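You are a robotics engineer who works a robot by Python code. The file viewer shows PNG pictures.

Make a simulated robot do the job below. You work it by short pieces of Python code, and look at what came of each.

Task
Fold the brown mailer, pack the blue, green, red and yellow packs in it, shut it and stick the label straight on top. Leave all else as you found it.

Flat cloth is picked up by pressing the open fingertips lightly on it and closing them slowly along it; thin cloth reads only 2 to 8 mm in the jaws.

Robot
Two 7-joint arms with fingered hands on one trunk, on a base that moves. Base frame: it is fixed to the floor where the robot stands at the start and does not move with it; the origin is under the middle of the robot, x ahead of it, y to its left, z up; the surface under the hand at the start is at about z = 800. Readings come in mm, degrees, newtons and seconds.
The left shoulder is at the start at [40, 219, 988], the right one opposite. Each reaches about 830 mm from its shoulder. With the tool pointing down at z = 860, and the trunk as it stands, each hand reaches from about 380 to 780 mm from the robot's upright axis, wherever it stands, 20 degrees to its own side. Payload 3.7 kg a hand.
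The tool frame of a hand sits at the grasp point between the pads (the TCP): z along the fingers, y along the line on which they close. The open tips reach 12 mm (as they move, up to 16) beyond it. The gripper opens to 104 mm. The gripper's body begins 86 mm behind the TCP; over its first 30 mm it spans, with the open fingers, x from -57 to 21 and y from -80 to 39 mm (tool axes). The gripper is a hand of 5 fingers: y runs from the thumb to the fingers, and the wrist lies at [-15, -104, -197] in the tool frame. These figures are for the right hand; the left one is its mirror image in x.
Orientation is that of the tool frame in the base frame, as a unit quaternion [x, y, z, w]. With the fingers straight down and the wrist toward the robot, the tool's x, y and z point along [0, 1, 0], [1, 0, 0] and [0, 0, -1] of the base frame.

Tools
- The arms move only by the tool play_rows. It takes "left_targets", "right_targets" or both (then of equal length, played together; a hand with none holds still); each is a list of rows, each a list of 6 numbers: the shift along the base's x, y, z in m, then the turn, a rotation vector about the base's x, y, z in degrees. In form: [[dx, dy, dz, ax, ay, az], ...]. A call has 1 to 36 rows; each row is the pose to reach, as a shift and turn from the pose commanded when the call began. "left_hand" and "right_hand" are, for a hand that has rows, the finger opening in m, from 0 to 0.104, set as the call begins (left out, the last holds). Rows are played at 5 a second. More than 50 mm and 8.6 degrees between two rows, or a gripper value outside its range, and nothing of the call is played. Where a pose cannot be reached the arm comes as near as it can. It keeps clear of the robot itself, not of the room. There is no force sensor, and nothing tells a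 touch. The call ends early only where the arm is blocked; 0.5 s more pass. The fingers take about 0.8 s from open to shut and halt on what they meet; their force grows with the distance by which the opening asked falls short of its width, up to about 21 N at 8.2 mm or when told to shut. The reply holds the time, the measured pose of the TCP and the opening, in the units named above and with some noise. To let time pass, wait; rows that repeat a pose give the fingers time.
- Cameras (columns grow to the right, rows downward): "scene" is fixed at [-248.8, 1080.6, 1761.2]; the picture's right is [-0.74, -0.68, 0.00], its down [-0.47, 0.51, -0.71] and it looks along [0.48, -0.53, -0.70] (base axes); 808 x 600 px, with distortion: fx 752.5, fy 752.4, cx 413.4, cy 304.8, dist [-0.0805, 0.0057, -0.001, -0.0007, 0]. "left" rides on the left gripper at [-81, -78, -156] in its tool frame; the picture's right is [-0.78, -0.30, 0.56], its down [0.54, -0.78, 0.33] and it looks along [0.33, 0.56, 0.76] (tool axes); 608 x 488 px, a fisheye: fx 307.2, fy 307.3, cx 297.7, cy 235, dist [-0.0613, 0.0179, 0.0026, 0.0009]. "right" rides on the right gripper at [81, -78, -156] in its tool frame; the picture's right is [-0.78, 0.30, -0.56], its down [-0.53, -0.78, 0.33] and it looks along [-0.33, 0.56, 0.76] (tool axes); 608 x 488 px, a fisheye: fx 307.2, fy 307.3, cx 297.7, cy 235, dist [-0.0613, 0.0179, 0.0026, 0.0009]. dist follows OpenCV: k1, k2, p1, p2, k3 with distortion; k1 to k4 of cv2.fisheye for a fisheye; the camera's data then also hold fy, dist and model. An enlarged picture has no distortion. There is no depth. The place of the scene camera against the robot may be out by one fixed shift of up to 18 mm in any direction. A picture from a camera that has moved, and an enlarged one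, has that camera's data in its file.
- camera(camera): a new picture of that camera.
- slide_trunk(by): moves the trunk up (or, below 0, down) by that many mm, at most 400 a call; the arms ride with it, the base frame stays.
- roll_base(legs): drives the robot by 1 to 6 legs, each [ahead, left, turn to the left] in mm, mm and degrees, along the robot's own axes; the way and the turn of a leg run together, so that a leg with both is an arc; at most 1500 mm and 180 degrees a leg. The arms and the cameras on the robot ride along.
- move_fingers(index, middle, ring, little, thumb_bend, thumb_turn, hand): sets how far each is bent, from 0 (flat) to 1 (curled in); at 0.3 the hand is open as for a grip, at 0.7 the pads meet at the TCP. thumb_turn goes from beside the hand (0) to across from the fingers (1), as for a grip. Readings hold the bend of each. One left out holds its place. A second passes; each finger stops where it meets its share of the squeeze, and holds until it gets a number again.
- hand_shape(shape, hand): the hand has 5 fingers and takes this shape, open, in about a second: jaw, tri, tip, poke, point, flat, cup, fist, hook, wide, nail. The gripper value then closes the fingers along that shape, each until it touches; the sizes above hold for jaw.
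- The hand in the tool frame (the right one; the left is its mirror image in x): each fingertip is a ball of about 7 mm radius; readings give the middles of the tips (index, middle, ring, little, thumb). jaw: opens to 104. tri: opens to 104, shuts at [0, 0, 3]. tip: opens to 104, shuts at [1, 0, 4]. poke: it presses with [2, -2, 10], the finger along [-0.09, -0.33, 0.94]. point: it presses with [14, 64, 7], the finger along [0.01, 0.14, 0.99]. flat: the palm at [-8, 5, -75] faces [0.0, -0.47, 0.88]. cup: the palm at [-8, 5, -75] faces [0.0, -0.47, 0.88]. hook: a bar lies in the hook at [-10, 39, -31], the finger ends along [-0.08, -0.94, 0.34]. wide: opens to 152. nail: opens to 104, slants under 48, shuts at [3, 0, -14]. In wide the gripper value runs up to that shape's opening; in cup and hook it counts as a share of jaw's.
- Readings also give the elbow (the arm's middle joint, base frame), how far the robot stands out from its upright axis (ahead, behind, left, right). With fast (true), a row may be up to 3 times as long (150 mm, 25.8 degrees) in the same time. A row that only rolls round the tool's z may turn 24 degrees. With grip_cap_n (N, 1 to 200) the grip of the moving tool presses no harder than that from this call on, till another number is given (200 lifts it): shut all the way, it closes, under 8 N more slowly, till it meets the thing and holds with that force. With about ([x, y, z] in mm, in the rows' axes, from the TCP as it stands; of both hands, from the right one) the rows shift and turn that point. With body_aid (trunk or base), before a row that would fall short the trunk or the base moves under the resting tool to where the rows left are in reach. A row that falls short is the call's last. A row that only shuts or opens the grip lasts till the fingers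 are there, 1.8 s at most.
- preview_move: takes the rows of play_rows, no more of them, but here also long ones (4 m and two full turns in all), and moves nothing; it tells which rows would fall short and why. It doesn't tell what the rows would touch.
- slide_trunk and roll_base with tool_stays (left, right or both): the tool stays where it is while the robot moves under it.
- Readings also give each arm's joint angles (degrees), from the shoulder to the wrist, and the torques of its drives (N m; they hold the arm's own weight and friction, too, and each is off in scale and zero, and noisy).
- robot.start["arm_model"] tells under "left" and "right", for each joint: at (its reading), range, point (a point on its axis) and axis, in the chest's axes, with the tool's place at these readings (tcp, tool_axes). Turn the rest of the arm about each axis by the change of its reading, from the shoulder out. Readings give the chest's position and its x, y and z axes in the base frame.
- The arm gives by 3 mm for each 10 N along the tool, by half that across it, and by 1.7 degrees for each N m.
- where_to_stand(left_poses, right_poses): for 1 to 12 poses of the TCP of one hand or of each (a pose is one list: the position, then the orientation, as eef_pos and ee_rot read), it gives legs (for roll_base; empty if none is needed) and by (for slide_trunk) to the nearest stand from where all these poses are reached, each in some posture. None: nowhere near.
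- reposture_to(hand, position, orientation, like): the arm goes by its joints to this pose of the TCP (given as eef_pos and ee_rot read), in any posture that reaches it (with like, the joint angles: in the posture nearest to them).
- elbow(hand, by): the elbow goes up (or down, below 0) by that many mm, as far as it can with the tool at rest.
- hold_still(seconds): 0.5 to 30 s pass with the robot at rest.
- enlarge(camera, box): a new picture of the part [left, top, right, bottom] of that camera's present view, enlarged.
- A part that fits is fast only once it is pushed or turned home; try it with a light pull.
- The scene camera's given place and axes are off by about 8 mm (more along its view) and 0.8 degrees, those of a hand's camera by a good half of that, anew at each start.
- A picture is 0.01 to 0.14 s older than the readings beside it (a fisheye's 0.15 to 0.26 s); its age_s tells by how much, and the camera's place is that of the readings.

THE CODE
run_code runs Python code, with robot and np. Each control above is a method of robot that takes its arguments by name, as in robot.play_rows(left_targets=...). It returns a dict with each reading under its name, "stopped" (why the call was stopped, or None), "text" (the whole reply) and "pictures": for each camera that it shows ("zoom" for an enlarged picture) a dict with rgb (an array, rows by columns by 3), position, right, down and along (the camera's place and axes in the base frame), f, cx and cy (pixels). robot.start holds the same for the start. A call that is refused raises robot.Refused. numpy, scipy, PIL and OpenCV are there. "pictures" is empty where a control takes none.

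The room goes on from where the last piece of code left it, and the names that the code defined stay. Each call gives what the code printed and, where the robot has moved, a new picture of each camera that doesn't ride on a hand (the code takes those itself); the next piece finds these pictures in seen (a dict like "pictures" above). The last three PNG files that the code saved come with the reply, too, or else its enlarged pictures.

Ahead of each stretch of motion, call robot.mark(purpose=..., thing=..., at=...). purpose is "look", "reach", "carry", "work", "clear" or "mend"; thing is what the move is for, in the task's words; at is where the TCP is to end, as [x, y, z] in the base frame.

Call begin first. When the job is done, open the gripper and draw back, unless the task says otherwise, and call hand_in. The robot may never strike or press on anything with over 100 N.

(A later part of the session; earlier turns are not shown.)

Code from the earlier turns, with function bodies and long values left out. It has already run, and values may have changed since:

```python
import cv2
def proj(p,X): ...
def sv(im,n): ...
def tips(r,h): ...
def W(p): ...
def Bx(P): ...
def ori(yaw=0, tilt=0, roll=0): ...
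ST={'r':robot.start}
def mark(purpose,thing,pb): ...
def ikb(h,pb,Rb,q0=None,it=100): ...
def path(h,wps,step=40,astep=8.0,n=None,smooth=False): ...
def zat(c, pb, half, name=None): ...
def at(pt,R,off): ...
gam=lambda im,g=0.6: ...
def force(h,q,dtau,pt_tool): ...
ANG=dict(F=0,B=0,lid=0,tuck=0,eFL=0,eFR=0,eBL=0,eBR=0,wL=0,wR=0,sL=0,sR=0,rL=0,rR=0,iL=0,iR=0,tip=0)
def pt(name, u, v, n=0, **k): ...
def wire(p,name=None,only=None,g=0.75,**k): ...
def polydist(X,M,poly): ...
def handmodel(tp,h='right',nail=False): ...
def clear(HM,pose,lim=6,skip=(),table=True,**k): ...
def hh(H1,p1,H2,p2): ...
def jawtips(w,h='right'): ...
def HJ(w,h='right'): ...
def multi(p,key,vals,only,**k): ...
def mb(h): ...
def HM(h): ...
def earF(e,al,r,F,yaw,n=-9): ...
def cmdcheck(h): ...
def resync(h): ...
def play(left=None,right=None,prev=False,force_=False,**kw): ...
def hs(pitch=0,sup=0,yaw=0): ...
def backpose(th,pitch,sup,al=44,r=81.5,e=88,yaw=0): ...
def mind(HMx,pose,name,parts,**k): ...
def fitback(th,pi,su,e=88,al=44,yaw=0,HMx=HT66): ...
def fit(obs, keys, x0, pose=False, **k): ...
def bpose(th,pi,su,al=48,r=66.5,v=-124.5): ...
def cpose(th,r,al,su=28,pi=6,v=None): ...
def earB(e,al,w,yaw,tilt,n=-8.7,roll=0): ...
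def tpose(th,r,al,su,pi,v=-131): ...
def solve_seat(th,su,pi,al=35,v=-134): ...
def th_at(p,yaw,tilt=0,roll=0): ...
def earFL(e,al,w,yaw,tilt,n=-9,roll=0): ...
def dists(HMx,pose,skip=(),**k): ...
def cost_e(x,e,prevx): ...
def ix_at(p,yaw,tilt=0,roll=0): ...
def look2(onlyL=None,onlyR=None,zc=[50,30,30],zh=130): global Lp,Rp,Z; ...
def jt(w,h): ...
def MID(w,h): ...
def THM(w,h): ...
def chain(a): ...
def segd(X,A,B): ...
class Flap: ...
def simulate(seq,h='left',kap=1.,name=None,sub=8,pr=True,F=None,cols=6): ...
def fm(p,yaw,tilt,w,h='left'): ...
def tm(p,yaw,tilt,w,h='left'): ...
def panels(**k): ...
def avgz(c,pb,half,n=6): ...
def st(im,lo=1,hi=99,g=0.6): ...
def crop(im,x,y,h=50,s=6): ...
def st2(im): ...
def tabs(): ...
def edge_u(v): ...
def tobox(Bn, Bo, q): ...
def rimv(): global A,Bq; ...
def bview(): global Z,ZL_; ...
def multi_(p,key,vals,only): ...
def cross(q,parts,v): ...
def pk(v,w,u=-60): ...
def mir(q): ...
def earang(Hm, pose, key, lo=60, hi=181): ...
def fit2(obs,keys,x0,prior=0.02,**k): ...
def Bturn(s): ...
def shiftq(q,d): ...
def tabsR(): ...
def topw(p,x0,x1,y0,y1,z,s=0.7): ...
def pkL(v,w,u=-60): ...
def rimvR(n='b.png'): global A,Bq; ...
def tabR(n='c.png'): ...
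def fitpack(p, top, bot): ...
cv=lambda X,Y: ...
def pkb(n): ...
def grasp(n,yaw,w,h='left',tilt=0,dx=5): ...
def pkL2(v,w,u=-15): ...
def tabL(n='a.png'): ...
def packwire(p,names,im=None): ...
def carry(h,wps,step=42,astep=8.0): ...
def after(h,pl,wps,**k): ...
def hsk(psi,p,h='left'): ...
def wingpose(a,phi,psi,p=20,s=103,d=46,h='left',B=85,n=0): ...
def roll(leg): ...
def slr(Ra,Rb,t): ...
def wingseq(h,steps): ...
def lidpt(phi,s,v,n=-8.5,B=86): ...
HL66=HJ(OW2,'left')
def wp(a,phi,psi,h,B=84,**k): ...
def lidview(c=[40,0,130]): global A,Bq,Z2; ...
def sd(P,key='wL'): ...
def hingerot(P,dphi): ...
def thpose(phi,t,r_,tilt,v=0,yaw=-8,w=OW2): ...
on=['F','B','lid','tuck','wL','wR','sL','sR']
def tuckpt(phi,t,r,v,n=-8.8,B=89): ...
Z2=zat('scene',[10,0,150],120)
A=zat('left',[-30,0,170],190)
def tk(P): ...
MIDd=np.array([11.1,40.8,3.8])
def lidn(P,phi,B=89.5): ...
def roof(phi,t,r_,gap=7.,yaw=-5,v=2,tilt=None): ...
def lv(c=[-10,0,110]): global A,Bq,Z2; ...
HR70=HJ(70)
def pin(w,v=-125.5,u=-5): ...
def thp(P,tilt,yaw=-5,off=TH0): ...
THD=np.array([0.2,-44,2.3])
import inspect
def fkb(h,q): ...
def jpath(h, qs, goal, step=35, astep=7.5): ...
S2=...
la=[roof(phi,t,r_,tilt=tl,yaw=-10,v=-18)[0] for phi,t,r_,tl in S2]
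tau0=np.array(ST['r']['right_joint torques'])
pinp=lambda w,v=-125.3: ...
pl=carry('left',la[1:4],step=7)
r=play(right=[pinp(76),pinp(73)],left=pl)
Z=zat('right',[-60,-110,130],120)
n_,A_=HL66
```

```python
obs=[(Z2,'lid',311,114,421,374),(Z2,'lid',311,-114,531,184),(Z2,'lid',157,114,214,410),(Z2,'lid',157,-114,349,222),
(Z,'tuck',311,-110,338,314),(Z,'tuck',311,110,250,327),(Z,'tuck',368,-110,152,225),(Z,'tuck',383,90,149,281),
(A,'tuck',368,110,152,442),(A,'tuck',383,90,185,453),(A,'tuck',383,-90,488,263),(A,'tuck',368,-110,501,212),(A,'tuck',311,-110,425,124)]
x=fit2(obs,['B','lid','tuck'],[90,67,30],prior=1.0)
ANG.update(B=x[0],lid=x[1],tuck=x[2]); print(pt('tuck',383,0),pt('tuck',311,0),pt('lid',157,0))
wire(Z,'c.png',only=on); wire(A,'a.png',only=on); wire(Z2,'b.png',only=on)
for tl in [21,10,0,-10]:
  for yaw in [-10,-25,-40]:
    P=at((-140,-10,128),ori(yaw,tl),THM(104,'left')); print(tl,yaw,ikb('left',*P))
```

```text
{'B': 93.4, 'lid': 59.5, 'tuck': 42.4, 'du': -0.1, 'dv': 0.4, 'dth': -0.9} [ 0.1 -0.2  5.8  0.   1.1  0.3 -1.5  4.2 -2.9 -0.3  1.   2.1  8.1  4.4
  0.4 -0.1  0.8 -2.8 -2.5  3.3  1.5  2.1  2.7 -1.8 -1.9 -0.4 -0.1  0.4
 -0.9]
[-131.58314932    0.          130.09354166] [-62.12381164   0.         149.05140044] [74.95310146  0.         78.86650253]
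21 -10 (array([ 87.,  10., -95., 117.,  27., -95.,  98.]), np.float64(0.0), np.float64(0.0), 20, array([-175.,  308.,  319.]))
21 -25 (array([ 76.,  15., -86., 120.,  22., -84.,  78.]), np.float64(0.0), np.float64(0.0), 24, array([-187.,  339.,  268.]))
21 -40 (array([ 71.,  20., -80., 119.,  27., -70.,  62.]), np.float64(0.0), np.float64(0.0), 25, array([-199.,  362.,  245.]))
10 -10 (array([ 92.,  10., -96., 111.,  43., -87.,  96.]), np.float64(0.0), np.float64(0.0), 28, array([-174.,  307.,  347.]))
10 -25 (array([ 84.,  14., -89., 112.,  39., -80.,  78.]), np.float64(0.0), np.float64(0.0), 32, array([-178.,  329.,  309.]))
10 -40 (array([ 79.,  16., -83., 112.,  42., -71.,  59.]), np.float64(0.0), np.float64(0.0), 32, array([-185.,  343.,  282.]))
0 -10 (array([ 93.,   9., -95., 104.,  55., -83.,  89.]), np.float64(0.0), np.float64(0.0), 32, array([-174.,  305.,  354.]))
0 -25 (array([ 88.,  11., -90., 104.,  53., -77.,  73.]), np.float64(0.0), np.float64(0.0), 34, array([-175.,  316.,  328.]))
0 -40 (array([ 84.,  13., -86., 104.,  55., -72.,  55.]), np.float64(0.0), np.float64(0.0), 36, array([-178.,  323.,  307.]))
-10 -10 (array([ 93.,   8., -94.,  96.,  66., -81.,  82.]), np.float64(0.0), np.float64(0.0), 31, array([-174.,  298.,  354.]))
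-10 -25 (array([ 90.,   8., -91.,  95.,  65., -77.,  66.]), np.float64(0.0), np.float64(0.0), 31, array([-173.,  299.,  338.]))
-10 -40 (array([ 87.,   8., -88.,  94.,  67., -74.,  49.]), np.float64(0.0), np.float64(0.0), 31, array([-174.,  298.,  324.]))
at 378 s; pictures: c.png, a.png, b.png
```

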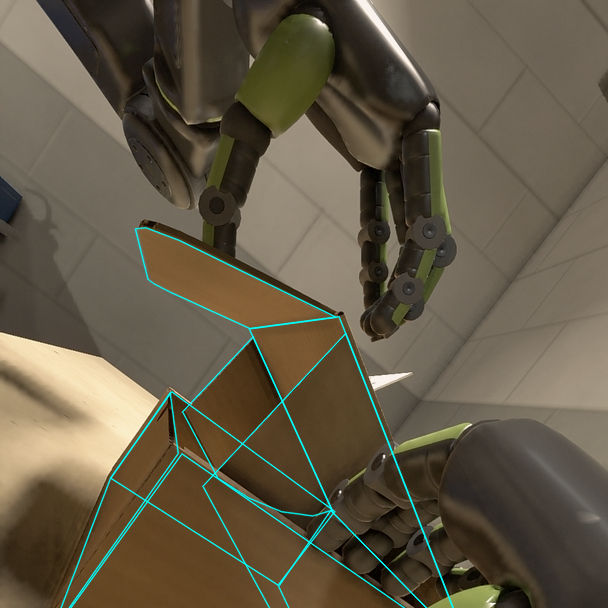

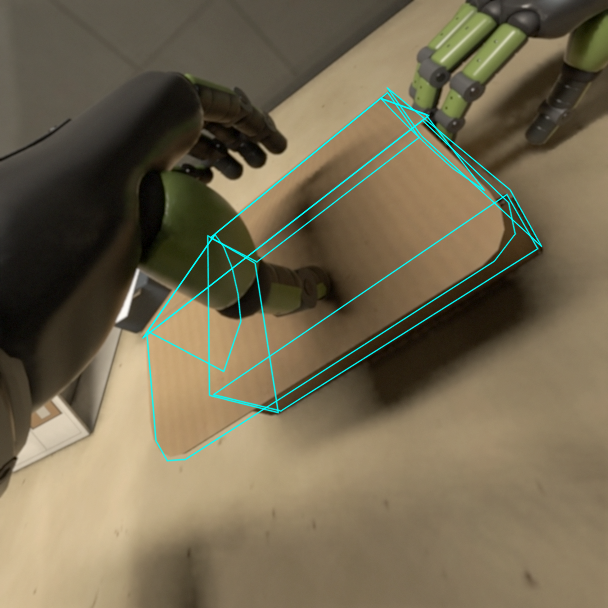

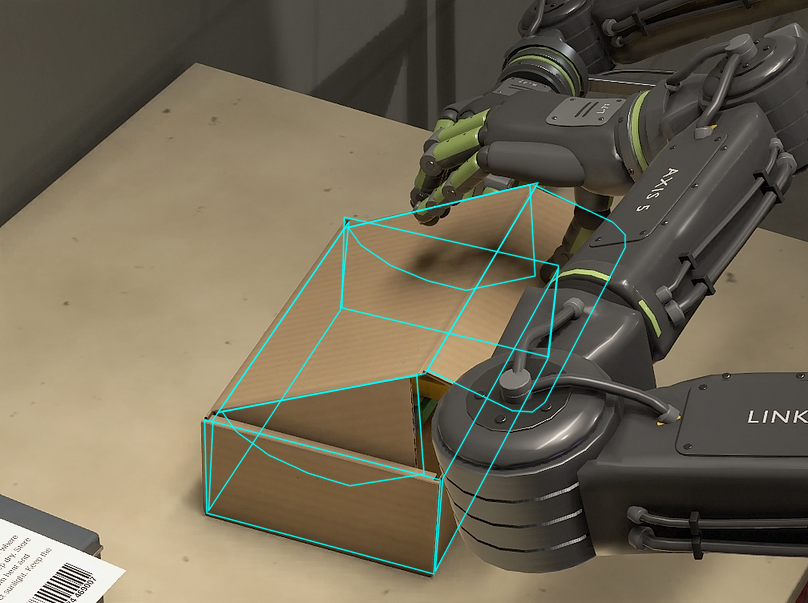

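```python
THN=np.array([0,-41,2.7])
def thq(u,w,tl=20,v=-18,yaw=-10,off=THN): return at((u,v,w),ori(yaw,tl),off)
wp=[thq(-112,167),thq(-126,178),thq(-139,168)]
pl=carry('left',wp,step=14)
mark('mend','tuck flap of the mailer (get at its edge)',wp[-1][0])
r=play(left=pl)
ANG.update(B=91,lid=57,tuck=33)
lv(); Z=zat('right',[-90,-60,150],100); sv(wire(Z,only=on),'c.png')
```

```text
t 379.9 stopped None
left [-100.4  -25.1  186.2]  err [ 1.6 -0.6  1.6] [-0.3  0.   0.2] w 64.5 jaw bend [0.45, 0.45, 0.45, 0.45, 0.46, 0.99]
   tips [[-63.4, -37.3, 196.2], [-59.4, -20.9, 196.5], [-58.5, -3.7, 199.1], [-58.2, 10.4, 211.6], [-137.5, -18.3, 169.7]]
   q [77.2, 6.9, -79.9, 119.2, 23.5, -106.4, 84.7] tau [14.85, -1.73, 6.38, 1.07, -0.99, 0.08, 0.02] elbow [-178.  293.  269.]
at 380 s; pictures: scene, b.png, a.png, c.png
```

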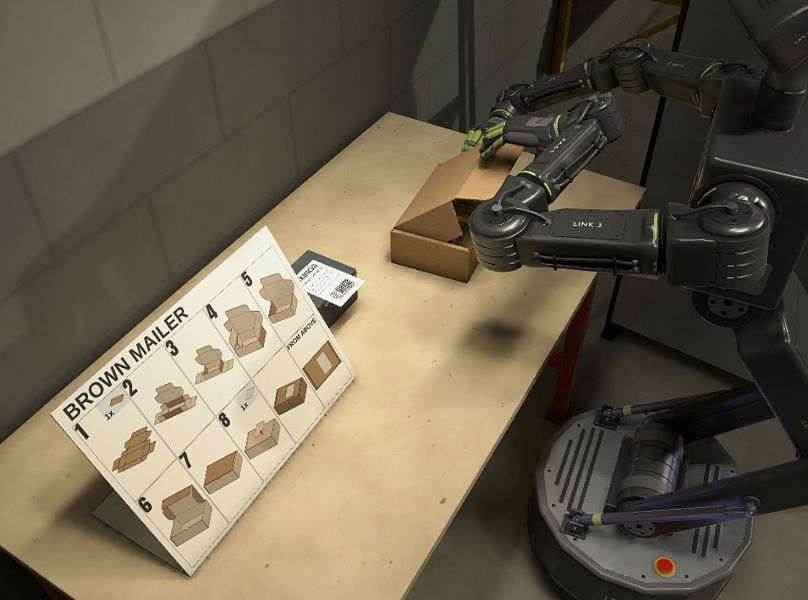

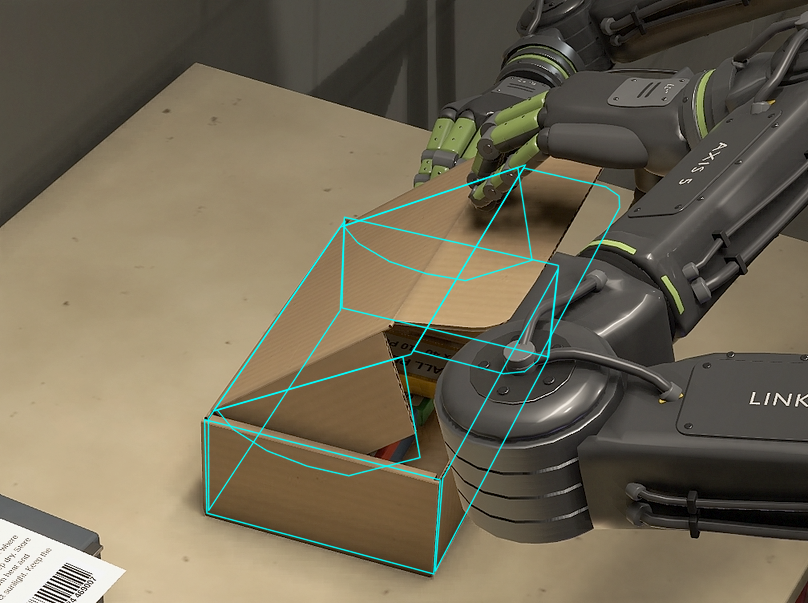

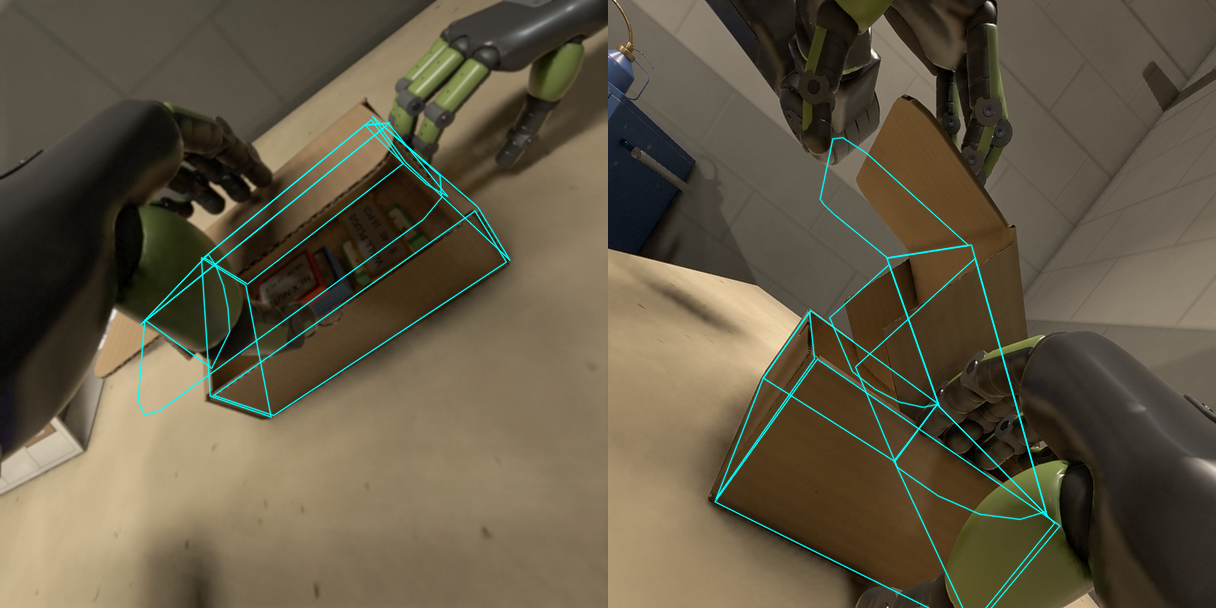

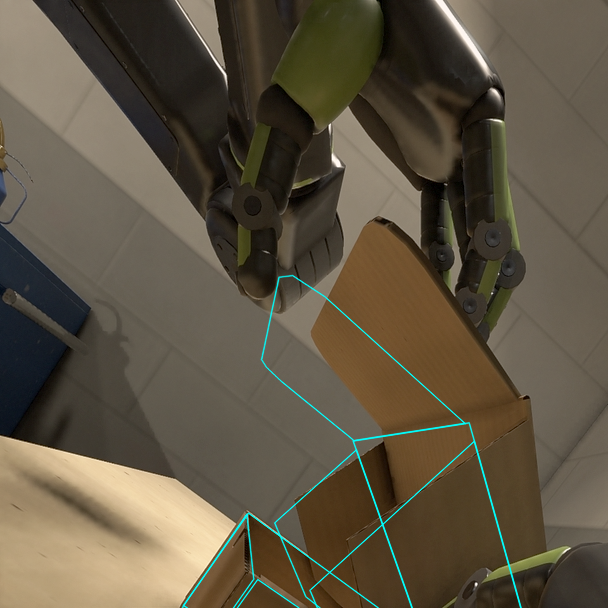

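```python
obs=[(Z2,'lid',311,114,388,325),(Z2,'lid',157,114,211,411),(Z2,'lid',157,-114,347,222),
(Z,'lid',311,-114,527,397),(Z,'tuck',311,110,383,433),(Z,'tuck',383,-90,372,220),(Z,'tuck',383,90,311,330),(A,'lid',311,-114,366,101),(A,'tuck',379,103,98,377)]
x=fit2(obs,['B','lid','tuck'],[90,48,33],prior=1.0)
ANG.update(B=x[0],lid=x[1],tuck=x[2]); print(pt('tuck',383,0),pt('tuck',311,0),pt('lid',157,0))
wire(Z,'c.png',only=on); wire(A,'a.png',only=on); wire(Z2,'b.png',only=on)
print([tk(p) for p in Bx(tips(ST['r'],'left'))])
```

```text
{'B': 91.8, 'lid': 48.0, 'tuck': 29.2, 'du': -0.0, 'dv': 0.6, 'dth': -0.8} [ 1.1  0.5  1.1 -0.7 -2.5  3.7 -1.6  0.7  1.5 -1.  -1.7 -0.1  1.8  0.3
  0.4 -1.8 -0.  -0.4 -0.   0.6 -0.8]
[-111.24978658    0.          192.0874798 ] [-40.57567529   0.         178.33357151] [77.07333921  0.         78.96199918]
[(np.float64(25.8), np.float64(-37.3), np.float64(-13.2)), (np.float64(22.0), np.float64(-20.9), np.float64(-14.3)), (np.float64(21.6), np.float64(-3.7), np.float64(-17.0)), (np.float64(23.6), np.float64(10.4), np.float64(-29.3)), (np.float64(93.5), np.float64(-18.3), np.float64(27.0))]
at 380 s; pictures: c.png, a.png, b.png
```

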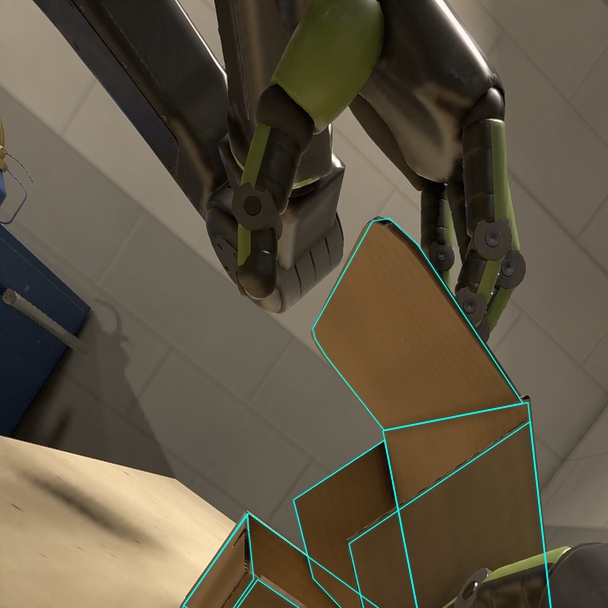

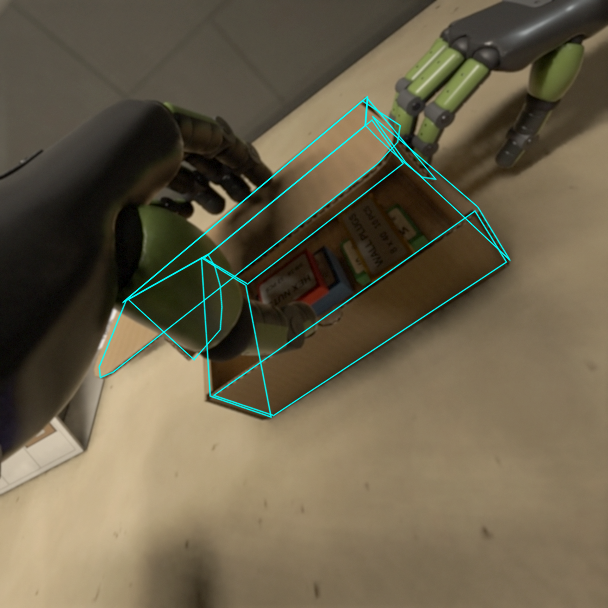

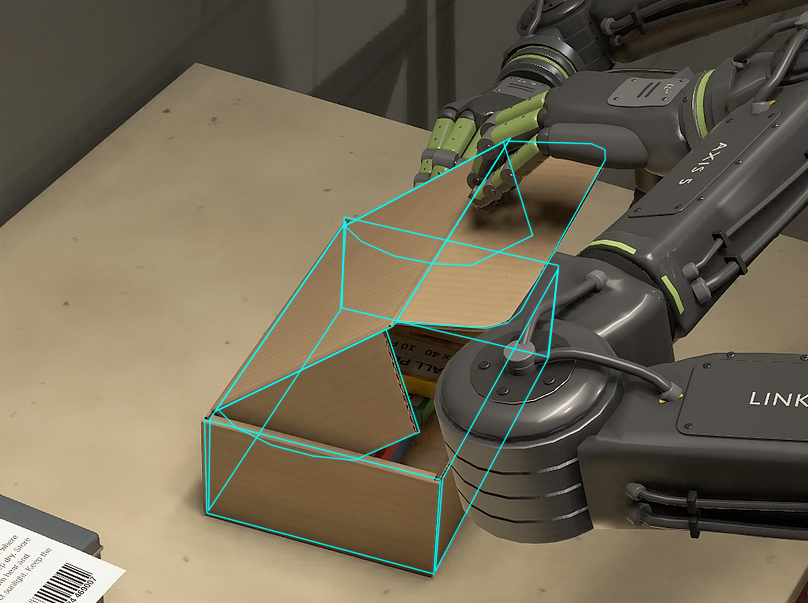

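```python
B0=91.5
def edge(phi,t,a,gap=3.,stand=0.,v=-18,yaw=-8,off=THN,tilt=None):
    E=pt('tuck',383,v,-1.5,B=B0,lid=phi+90-B0-90+90-(90-B0)*0 if 0 else phi-(B0-90),tuck=t)
    T=E+(7.3+stand)*np.array([-np.cos(np.radians(a)),0,np.sin(np.radians(a))])
    Pn=panels(B=B0,lid=phi-(B0-90),tuck=t)
    def f(tl):
        X=T+(np.array([[-6,40,3.4],[11,40,4.]])-off)@ori(yaw,tl).T
        d=[]
        for n in('lid','tuck'):
            M,poly=Pn[n]; q=(np.linalg.inv(M)@np.c_[X,np.ones(2)].T).T
            d.append(polydist(X,M,poly))
        return np.min(d)-7-gap
    if tilt is None:
        tl=60
        while f(tl)>0 and tl>-30: tl-=.25
    else: tl=tilt
    return at(T,ori(yaw,tl),off),tl,T.round(1),E.round(1),round(f(tl)+gap,1)
for phi,t,a,s in [(49.8,29.2,38,5),(49.8,29.2,38,0),(50,45,33,0),(51,60,26,0),(52,75,19,0),(53,90,12,0),(54,100,8,0),(54,108,5,0)]:
    e=edge(phi,t,a,stand=s); print(phi,t,e[1:],ikb('left',*e[0]),clear(HL66,e[0],lim=6,B=B0,lid=phi-(B0-90),tuck=t),hh(HL66,e[0],HR70,mb('right')))
```

```text
49.8 29.2 (-7.25, array([-120.2,  -18. ,  201.2]), array([-110.5,  -18. ,  193.6]), np.float64(2.7)) (array([106.,   7., -95.,  96.,  76., -82.,  84.]), np.float64(0.0), np.float64(0.0), 30, array([-184.,  294.,  423.])) ['lid-idx3 3', 'lid-mid3 3', 'tuck-idx3 3', 'tuck-mid3 3', 'tuck-th3 4'] idx3-idx2 116
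49.8 29.2 (-5.75, array([-116.3,  -18. ,  198.1]), array([-110.5,  -18. ,  193.6]), np.float64(2.7)) (array([105.,   8., -95.,  97.,  74., -81.,  84.]), np.float64(0.0), np.float64(0.0), 31, array([-183.,  295.,  420.])) ['lid-idx3 3', 'lid-mid3 3', 'tuck-idx3 3', 'tuck-mid3 3', 'tuck-th3 -1'] idx3-idx2 115
50 45 (9.25, array([-118.5,  -18. ,  177.2]), array([-112.4,  -18. ,  173.2]), np.float64(2.8)) (array([103.,   8., -97., 109.,  54., -85.,  98.]), np.float64(0.0), np.float64(0.0), 30, array([-180.,  299.,  405.])) ['lid-idx3 3', 'lid-mid3 3', 'tuck-idx3 3', 'tuck-mid3 3', 'tuck-th3 -0'] idx3-idx2 116
51 60 (24.5, array([-116.5,  -18. ,  154.7]), array([-110. ,  -18. ,  151.5]), np.float64(2.7)) (array([ 92.,   8., -97., 117.,  29., -97., 102.]), np.float64(0.0), np.float64(0.0), 18, array([-173.,  296.,  348.])) ['lid-idx3 3', 'lid-mid3 3', 'tuck-idx3 3', 'tuck-mid3 3', 'tuck-th3 -0'] idx3-idx2 116
52 75 (40.0, array([-109.2,  -18. ,  134. ]), array([-102.3,  -18. ,  131.7]), np.float64(2.9)) (array([ 35.,   1., -65., 120., -33., -90.,  52.]), np.float64(0.0), np.float64(0.0), 24, array([-302.,  264.,   82.])) ['lid-idx3 4', 'lid-mid3 3', 'tuck-idx3 4', 'tuck-mid3 3', 'tuck-th3 -0'] idx3-idx2 116
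53 90 (55.25, array([-97.2, -18. , 116.6]), array([-90. , -18. , 115.1]), np.float64(2.7)) (array([ 25.,   5., -67., 116., -55., -73.,  60.]), np.float64(0.0), np.float64(0.0), 28, array([-350.,  284.,   53.])) ['lid-idx3 4', 'lid-mid3 3', 'lid-ring3 6', 'tuck-idx3 4', 'tuck-mid3 3', 'tuck-ring3 6', 'tuck-th3 -0'] idx3-idx2 117
54 100 (60, array([-87.3, -18. , 106.5]), array([-80. , -18. , 105.4]), np.float64(-1.7)) (array([ 24.,   7., -68., 113., -61., -69.,  68.]), np.float64(0.0), np.float64(0.0), 30, array([-352.,  294.,   52.])) ['lid-idx3 -2', 'lid-mid3 -2', 'lid-ring3 1', 'tuck-idx3 -2', 'tuck-mid3 -2', 'tuck-ring3 1', 'tuck-th3 -0'] idx3-idx2 113
54 108 (60, array([-78.1, -18. , 102.1]), array([-70.8, -18. , 101.5]), np.float64(-1.3)) (array([ 26.,   7., -69., 111., -61., -69.,  69.]), np.float64(0.0), np.float64(0.0), 30, array([-345.,  296.,   56.])) ['lid-idx3 -1', 'lid-mid3 0', 'lid-ring3 2', 'lid-lit3 2', 'tuck-idx3 1', 'tuck-mid3 3', 'tuck-ring3 4', 'tuck-lit3 2', 'tuck-th3 -0'] th3-idx3 108
at 380 s; pictures: none, as the robot has not moved
```

```python
HL104=HJ(104,'left'); J104=jawtips(104,'left'); T104=J104[4]
def edge(phi,t,a,tl,stand=0.,v=-18,yaw=-8,off=T104,r_=72):
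    E=pt('tuck',311+r_,v,-1.5,B=B0,lid=phi-(B0-90),tuck=t)
    T=E+(7.3+stand)*np.array([-np.cos(np.radians(a)),0,np.sin(np.radians(a))])
    return at(T,ori(yaw,tl),off),T.round(1),E.round(1)
for phi,t,a,tl,s in [(49.8,29.2,35,8,6),(49.8,29.2,35,8,0),(50,45,33,10,0),(51,60,31,12,0),(52,75,29,14,0),(53,90,27,16,0),(54,100,26,17,0),(54,108,18,18,0),(54,108,18,12,0),(54,108,18,6,0)]:
    e=edge(phi,t,a,tl,stand=s); print(phi,t,e[1:],ikb('left',*e[0]),clear(HL104,e[0],lim=12,B=B0,lid=phi-(B0-90),tuck=t),hh(HL104,e[0],HR70,mb('right')))
```

```text
49.8 29.2 (array([-121.4,  -18. ,  201.2]), array([-110.5,  -18. ,  193.6])) (array([105.,   8., -95., 104.,  59., -83.,  93.]), np.float64(0.0), np.float64(0.0), 31, array([-184.,  299.,  421.])) ['tuck-th3 5'] idx3-mid1 129
49.8 29.2 (array([-116.5,  -18. ,  197.8]), array([-110.5,  -18. ,  193.6])) (array([104.,   8., -95., 104.,  58., -83.,  92.]), np.float64(0.0), np.float64(0.0), 31, array([-182.,  299.,  415.])) ['tuck-th3 -1'] idx3-mid1 127
50 45 (array([-118.5,  -18. ,  177.2]), array([-112.4,  -18. ,  173.2])) (array([101.,   8., -95., 106.,  52., -85.,  94.]), np.float64(0.0), np.float64(0.0), 30, array([-178.,  299.,  397.])) ['tuck-th3 -0'] idx3-mid1 116
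51 60 (array([-116.2,  -18. ,  155.2]), array([-110. ,  -18. ,  151.5])) (array([ 96.,   9., -95., 107.,  46., -86.,  95.]), np.float64(0.0), np.float64(0.0), 29, array([-174.,  300.,  371.])) ['tuck-th3 -0'] idx3-mid2 105
52 75 (array([-108.7,  -18. ,  135.2]), array([-102.3,  -18. ,  131.7])) (array([ 90.,   9., -94., 107.,  38., -88.,  94.]), np.float64(0.0), np.float64(0.0), 27, array([-173.,  301.,  339.])) ['tuck-th3 -0'] idx3-mid2 96
53 90 (array([-96.6, -18. , 118.4]), array([-90. , -18. , 115.1])) (array([ 84.,   9., -91., 106.,  31., -89.,  90.]), np.float64(0.0), np.float64(0.0), 26, array([-175.,  303.,  304.])) ['lid-idx3 12', 'tuck-th3 -0'] idx3-ring2 90
54 100 (array([-86.6, -18. , 108.6]), array([-80. , -18. , 105.4])) (array([ 80.,   9., -89., 104.,  26., -89.,  87.]), np.float64(0.0), np.float64(0.0), 26, array([-178.,  304.,  282.])) ['tuck-th2 9', 'tuck-th3 0'] idx3-ring2 88
54 108 (array([-77.7, -18. , 103.7]), array([-70.8, -18. , 101.5])) (array([ 77.,   9., -87., 103.,  23., -88.,  85.]), np.float64(0.0), np.float64(0.0), 27, array([-181.,  304.,  268.])) ['lid-th1 10', 'tuck-th1 10', 'tuck-th2 7', 'tuck-th3 -0'] idx3-ring2 88
54 108 (array([-77.7, -18. , 103.7]), array([-70.8, -18. , 101.5])) (array([ 81.,   9., -89.,  99.,  32., -85.,  84.]), np.float64(0.0), np.float64(0.0), 30, array([-177.,  302.,  288.])) ['lid-idx3 7', 'lid-mid3 8', 'lid-th1 3', 'tuck-th1 3', 'tuck-th2 5', 'tuck-th3 -0'] idx3-ring2 85
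54 108 (array([-77.7, -18. , 103.7]), array([-70.8, -18. , 101.5])) (array([ 83.,   8., -90.,  95.,  41., -82.,  82.]), np.float64(0.0), np.float64(0.0), 31, array([-175.,  297.,  301.])) ['lid-idx2 10', 'lid-idx3 -2', 'lid-mid2 11', 'lid-mid3 -1', 'lid-ring3 4', 'lid-th1 -4', 'lid-th2 10', 'tuck-th1 -4', 'tuck-th2 3', 'tuck-th3 -0'] idx3-ring3 82
at 380 s; pictures: none, as the robot has not moved
```

```python
OFFL=np.array([1.0,-.3,1.6])
def ed(*a,**k):
    (p,R),_,_=edge(*a,**k); return (p-OFFL,R)
e0=ed(49.8,29.2,35,8,stand=5)
pl=carry('left',[(np.array([-88,-25,201.]),ori(-9,14)),e0],step=13,astep=4)
mark('reach','tuck flap of the mailer (its edge)',e0[0])
r=play(left=pl,lh=104)
lv(); Z=zat('right',[-100,-60,180],80); sv(wire(Z,only=on),'c.png')
```

```text
t 381.3 stopped None
left [-63.3 -25.4 211.3]  err [-0.1  0.5  1.4] [-0.4 -0.1 -0.3] w 97.9 jaw bend [0.31, 0.3, 0.3, 0.3, 0.34, 0.97]
   tips [[-8.1, -38.9, 216.0], [-3.6, -23.0, 215.0], [-0.6, -5.7, 220.1], [-3.3, 9.2, 237.0], [-121.9, -16.6, 202.1]]
   q [86.4, 7.0, -75.5, 104.6, 44.1, -99.7, 79.8] tau [15.93, -0.27, 6.55, 0.51, -1.06, 0.26, 0.09] elbow [-173.  293.  318.]
at 383 s; pictures: scene, b.png, a.png, c.png
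```

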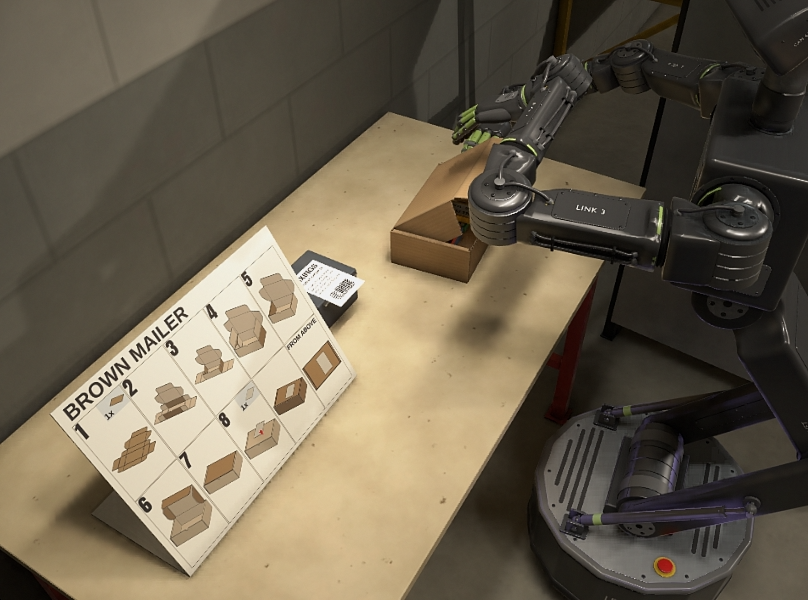

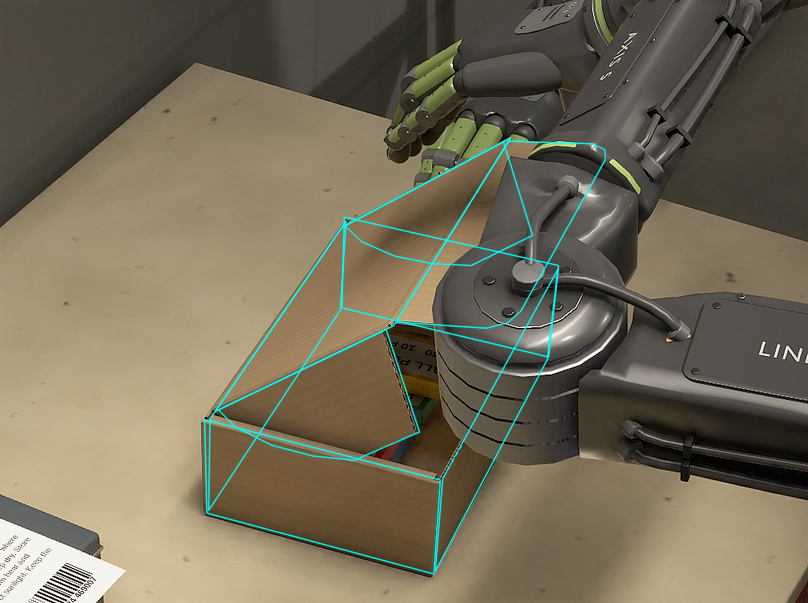

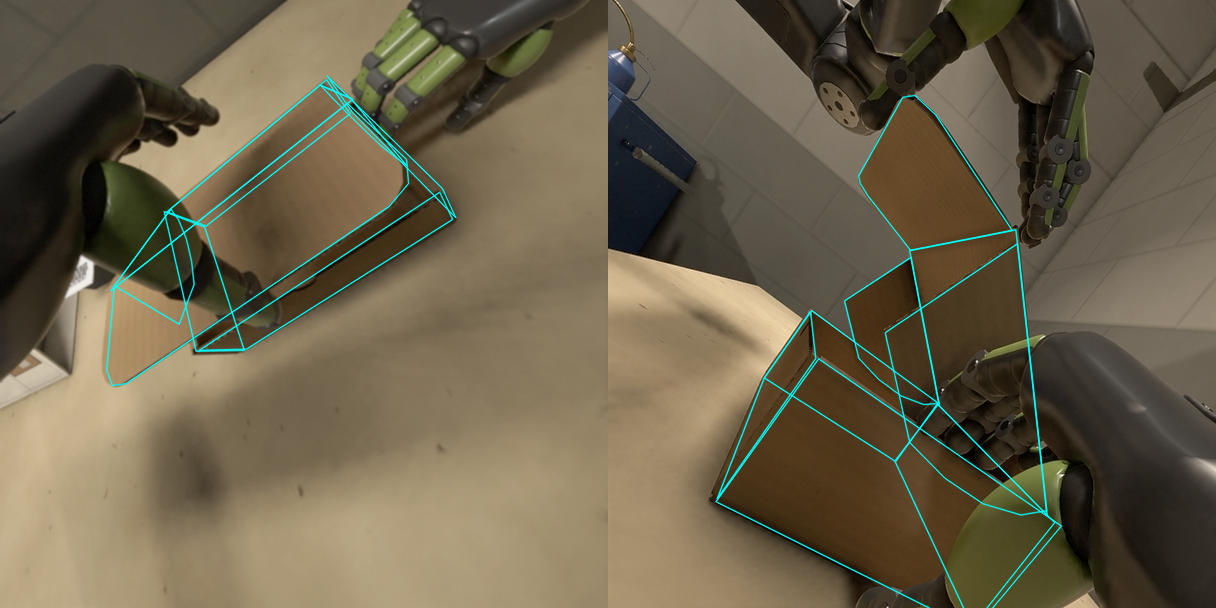

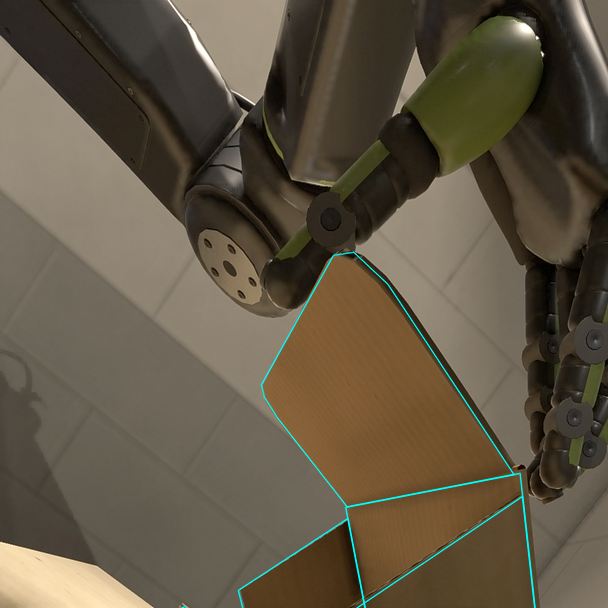

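```python
def mk(im,p,X,rad=7.3,col=(255,0,255)):
    uv=proj(p,W(X)); d=(W(X)-p['position'])@p['along']; cv2.circle(im,tuple(np.round(uv*8).astype(int)),int(8*rad*p['f']/d),col,1,cv2.LINE_AA,3); return im
tp=Bx(tips(ST['r'],'left'))
Z=zat('right',tp[4],28); im=wire(Z,only=['tuck'],g=.6); mk(im,Z,tp[4]); mk(im,Z,pt('tuck',383,tp[4][1],0),1.5,(0,255,0))
A=zat('left',tp[4],50); im2=wire(A,only=['tuck'],g=.6); mk(im2,A,tp[4]); mk(im2,A,pt('tuck',383,tp[4][1],0),1.5,(0,255,0))
sv(np.hstack([im,im2]),'a.png'); print(Bx(Z['position']),Bx(A['position']),ST['r']['left_fingertips'])
```

```text
[-103.3143278  -320.39253872  106.18178364] [-170.6612937   -92.1265165   349.04845614] [[-5.4, 56.6, 3.4], [11.0, 58.6, 4.6], [28.5, 59.8, -0.5], [42.7, 57.4, -18.0], [0.3, -60.0, 0.7]]
at 385 s; pictures: a.png
```

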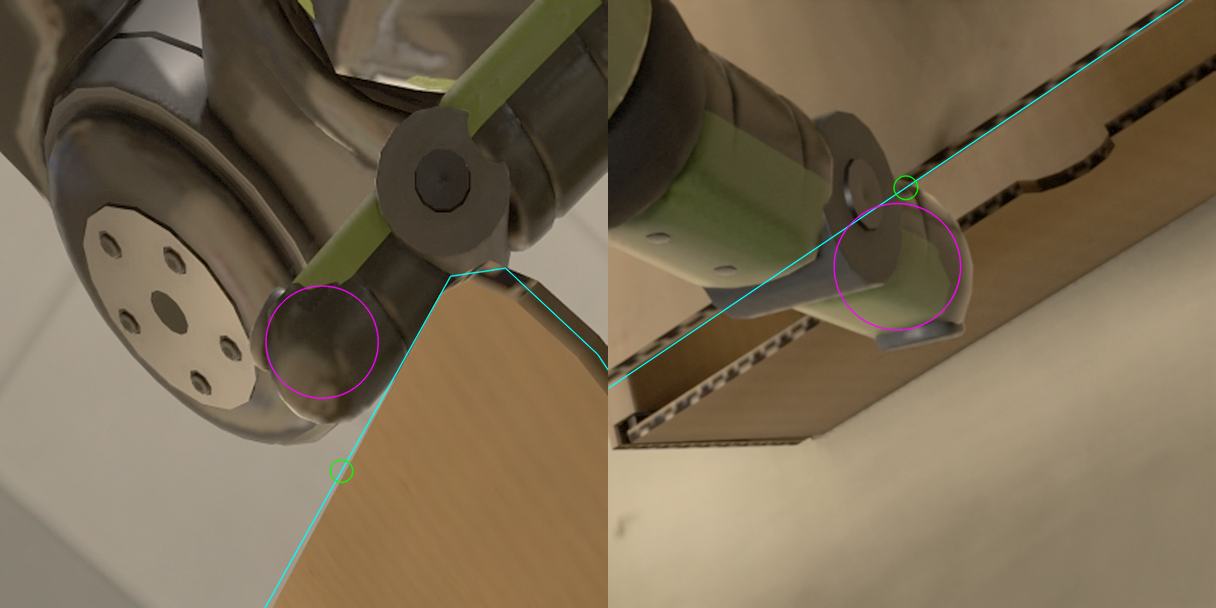

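```python
wp=[ed(49.8,29.2,33,8,stand=0),ed(49.8,37,32,9,stand=-1),ed(50,45,31,10,stand=-1.5),ed(50.5,55,30,11,stand=-1.5),ed(51,66,29,12.5,stand=-1.5)]
pl=path('left',wp,step=6)
mark('work','tuck flap of the mailer (fold it)',wp[-1][0])
r=play(left=pl)
ANG.update(B=B0,lid=51-1.5,tuck=66)
lv(); Z=zat('right',[-90,-60,150],100); sv(wire(Z,only=on),'c.png')
```

```text
t 388.1 stopped None
left [-55.6 -26.  163. ]  err [ 0.1 -0.2  1.8] [-0.1  0.2  0.1] w 92.5 jaw bend [0.31, 0.3, 0.3, 0.3, 0.38, 0.97]
   tips [[-0.0, -39.5, 172.6], [3.6, -23.0, 171.0], [6.1, -5.7, 176.2], [2.0, 9.2, 192.7], [-110.1, -18.7, 149.6]]
   q [81.5, 7.8, -81.7, 106.6, 34.2, -96.3, 83.3] tau [15.54, 0.24, 6.35, -0.33, -1.33, 0.23, 0.06] elbow [-172.  299.  291.]
at 390 s; pictures: scene, b.png, a.png, c.png
```

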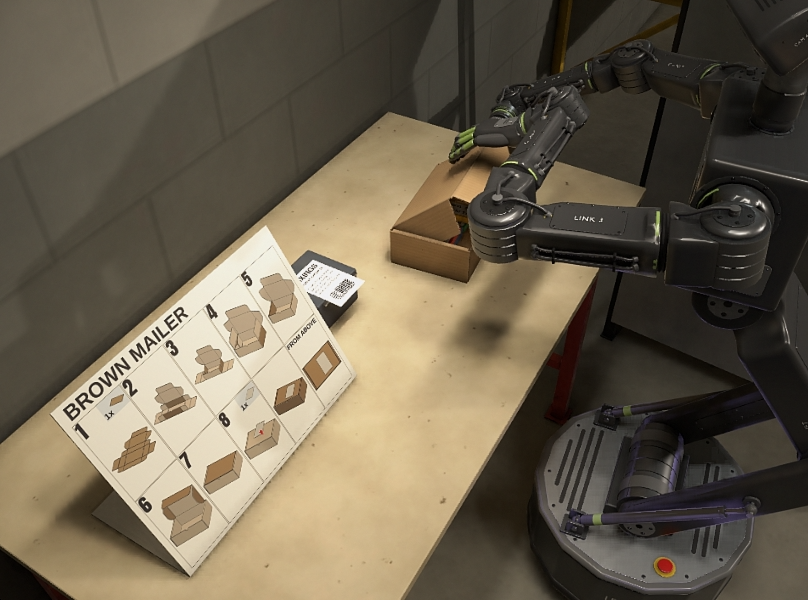

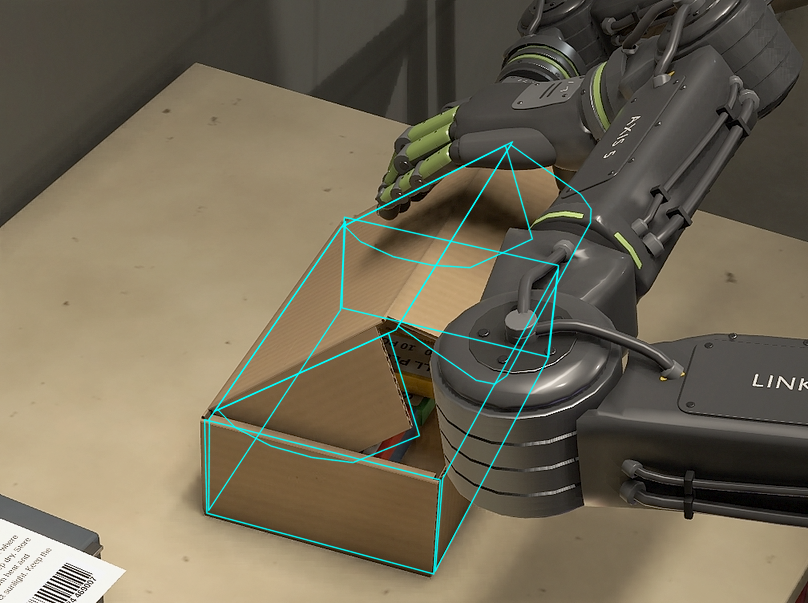

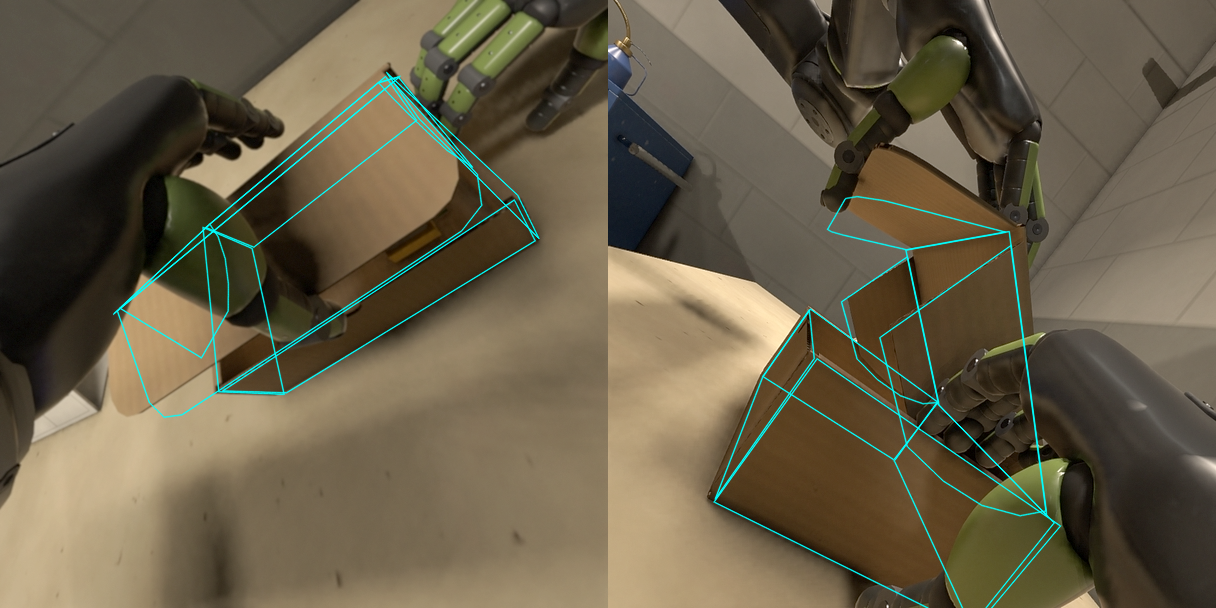

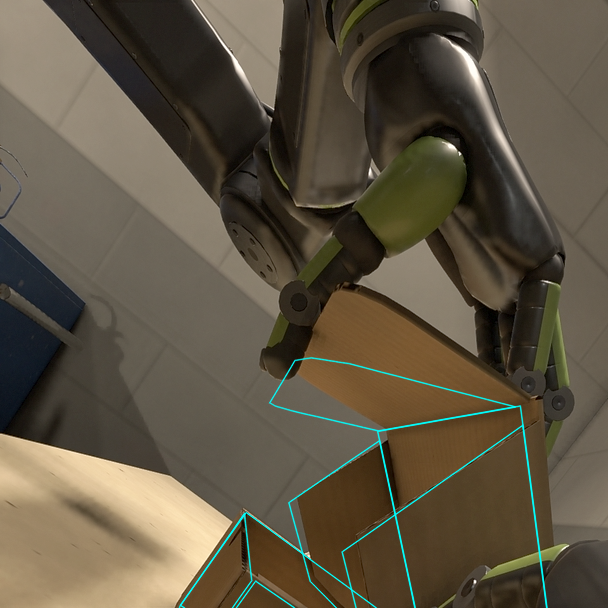

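```python
obs=[(Z2,'lid',311,114,383,318),(Z2,'lid',157,114,211,411),
(Z,'lid',311,-114,541,401),(Z,'tuck',311,110,386,430),(Z,'tuck',383,-90,337,289),(Z,'tuck',379,-103,353,287),(A,'lid',311,-114,389,66),(A,'tuck',383,90,140,414),(A,'tuck',368,110,112,398),(A,'tuck',383,-90,432,218)]
x=fit2(obs,['B','lid','tuck'],[90,48,45],prior=1.0)
ANG.update(B=x[0],lid=x[1],tuck=x[2]); print(pt('tuck',383,0),pt('tuck',311,0),pt('lid',157,0))
wire(Z,'c.png',only=on); wire(Z2,'b.png',only=on)
tp=Bx(tips(ST['r'],'left'))
Zt=zat('right',tp[4]+[5,0,20],40); im=wire(Zt,only=['tuck'],g=.55); mk(im,Zt,tp[4]); mk(im,Zt,pt('tuck',383,tp[4][1],0),1.5,(0,255,0))
At=zat('left',tp[4]+[5,0,20],70); im2=wire(At,only=['tuck'],g=.55); mk(im2,At,tp[4]); mk(im2,At,pt('tuck',383,tp[4][1],0),1.5,(0,255,0))
sv(np.hstack([im,im2]),'a.png')
p,R=mb('left'); print('edge in tool',R.T@(pt('tuck',383,-18,0)-p),ST['r']['left_fingertips'])
```

```text
{'B': 90.8, 'lid': 47.3, 'tuck': 52.3, 'du': 0.0, 'dv': 0.4, 'dth': -0.7} [ 0.3  0.5  0.  -1.1 -0.4 -0.3  4.5  0.4 -0.4  0.6  0.1  0.2 -0.6 -0.3
 -1.7  0.7  0.3  0.2  3.1 -1.7  0.   0.4 -0.7]
[-106.94796152    0.          169.02327633] [-36.11451721   0.         181.93153597] [78.42616224  0.         78.99256011]
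edge in tool [  0.86390623 -49.48630034 -16.97215385] [[-5.8, 57.6, 2.8], [11.0, 58.6, 4.6], [28.5, 59.8, -0.5], [42.7, 57.4, -18.0], [-0.2, -56.6, 1.4]]
at 392 s; pictures: c.png, b.png, a.png
```

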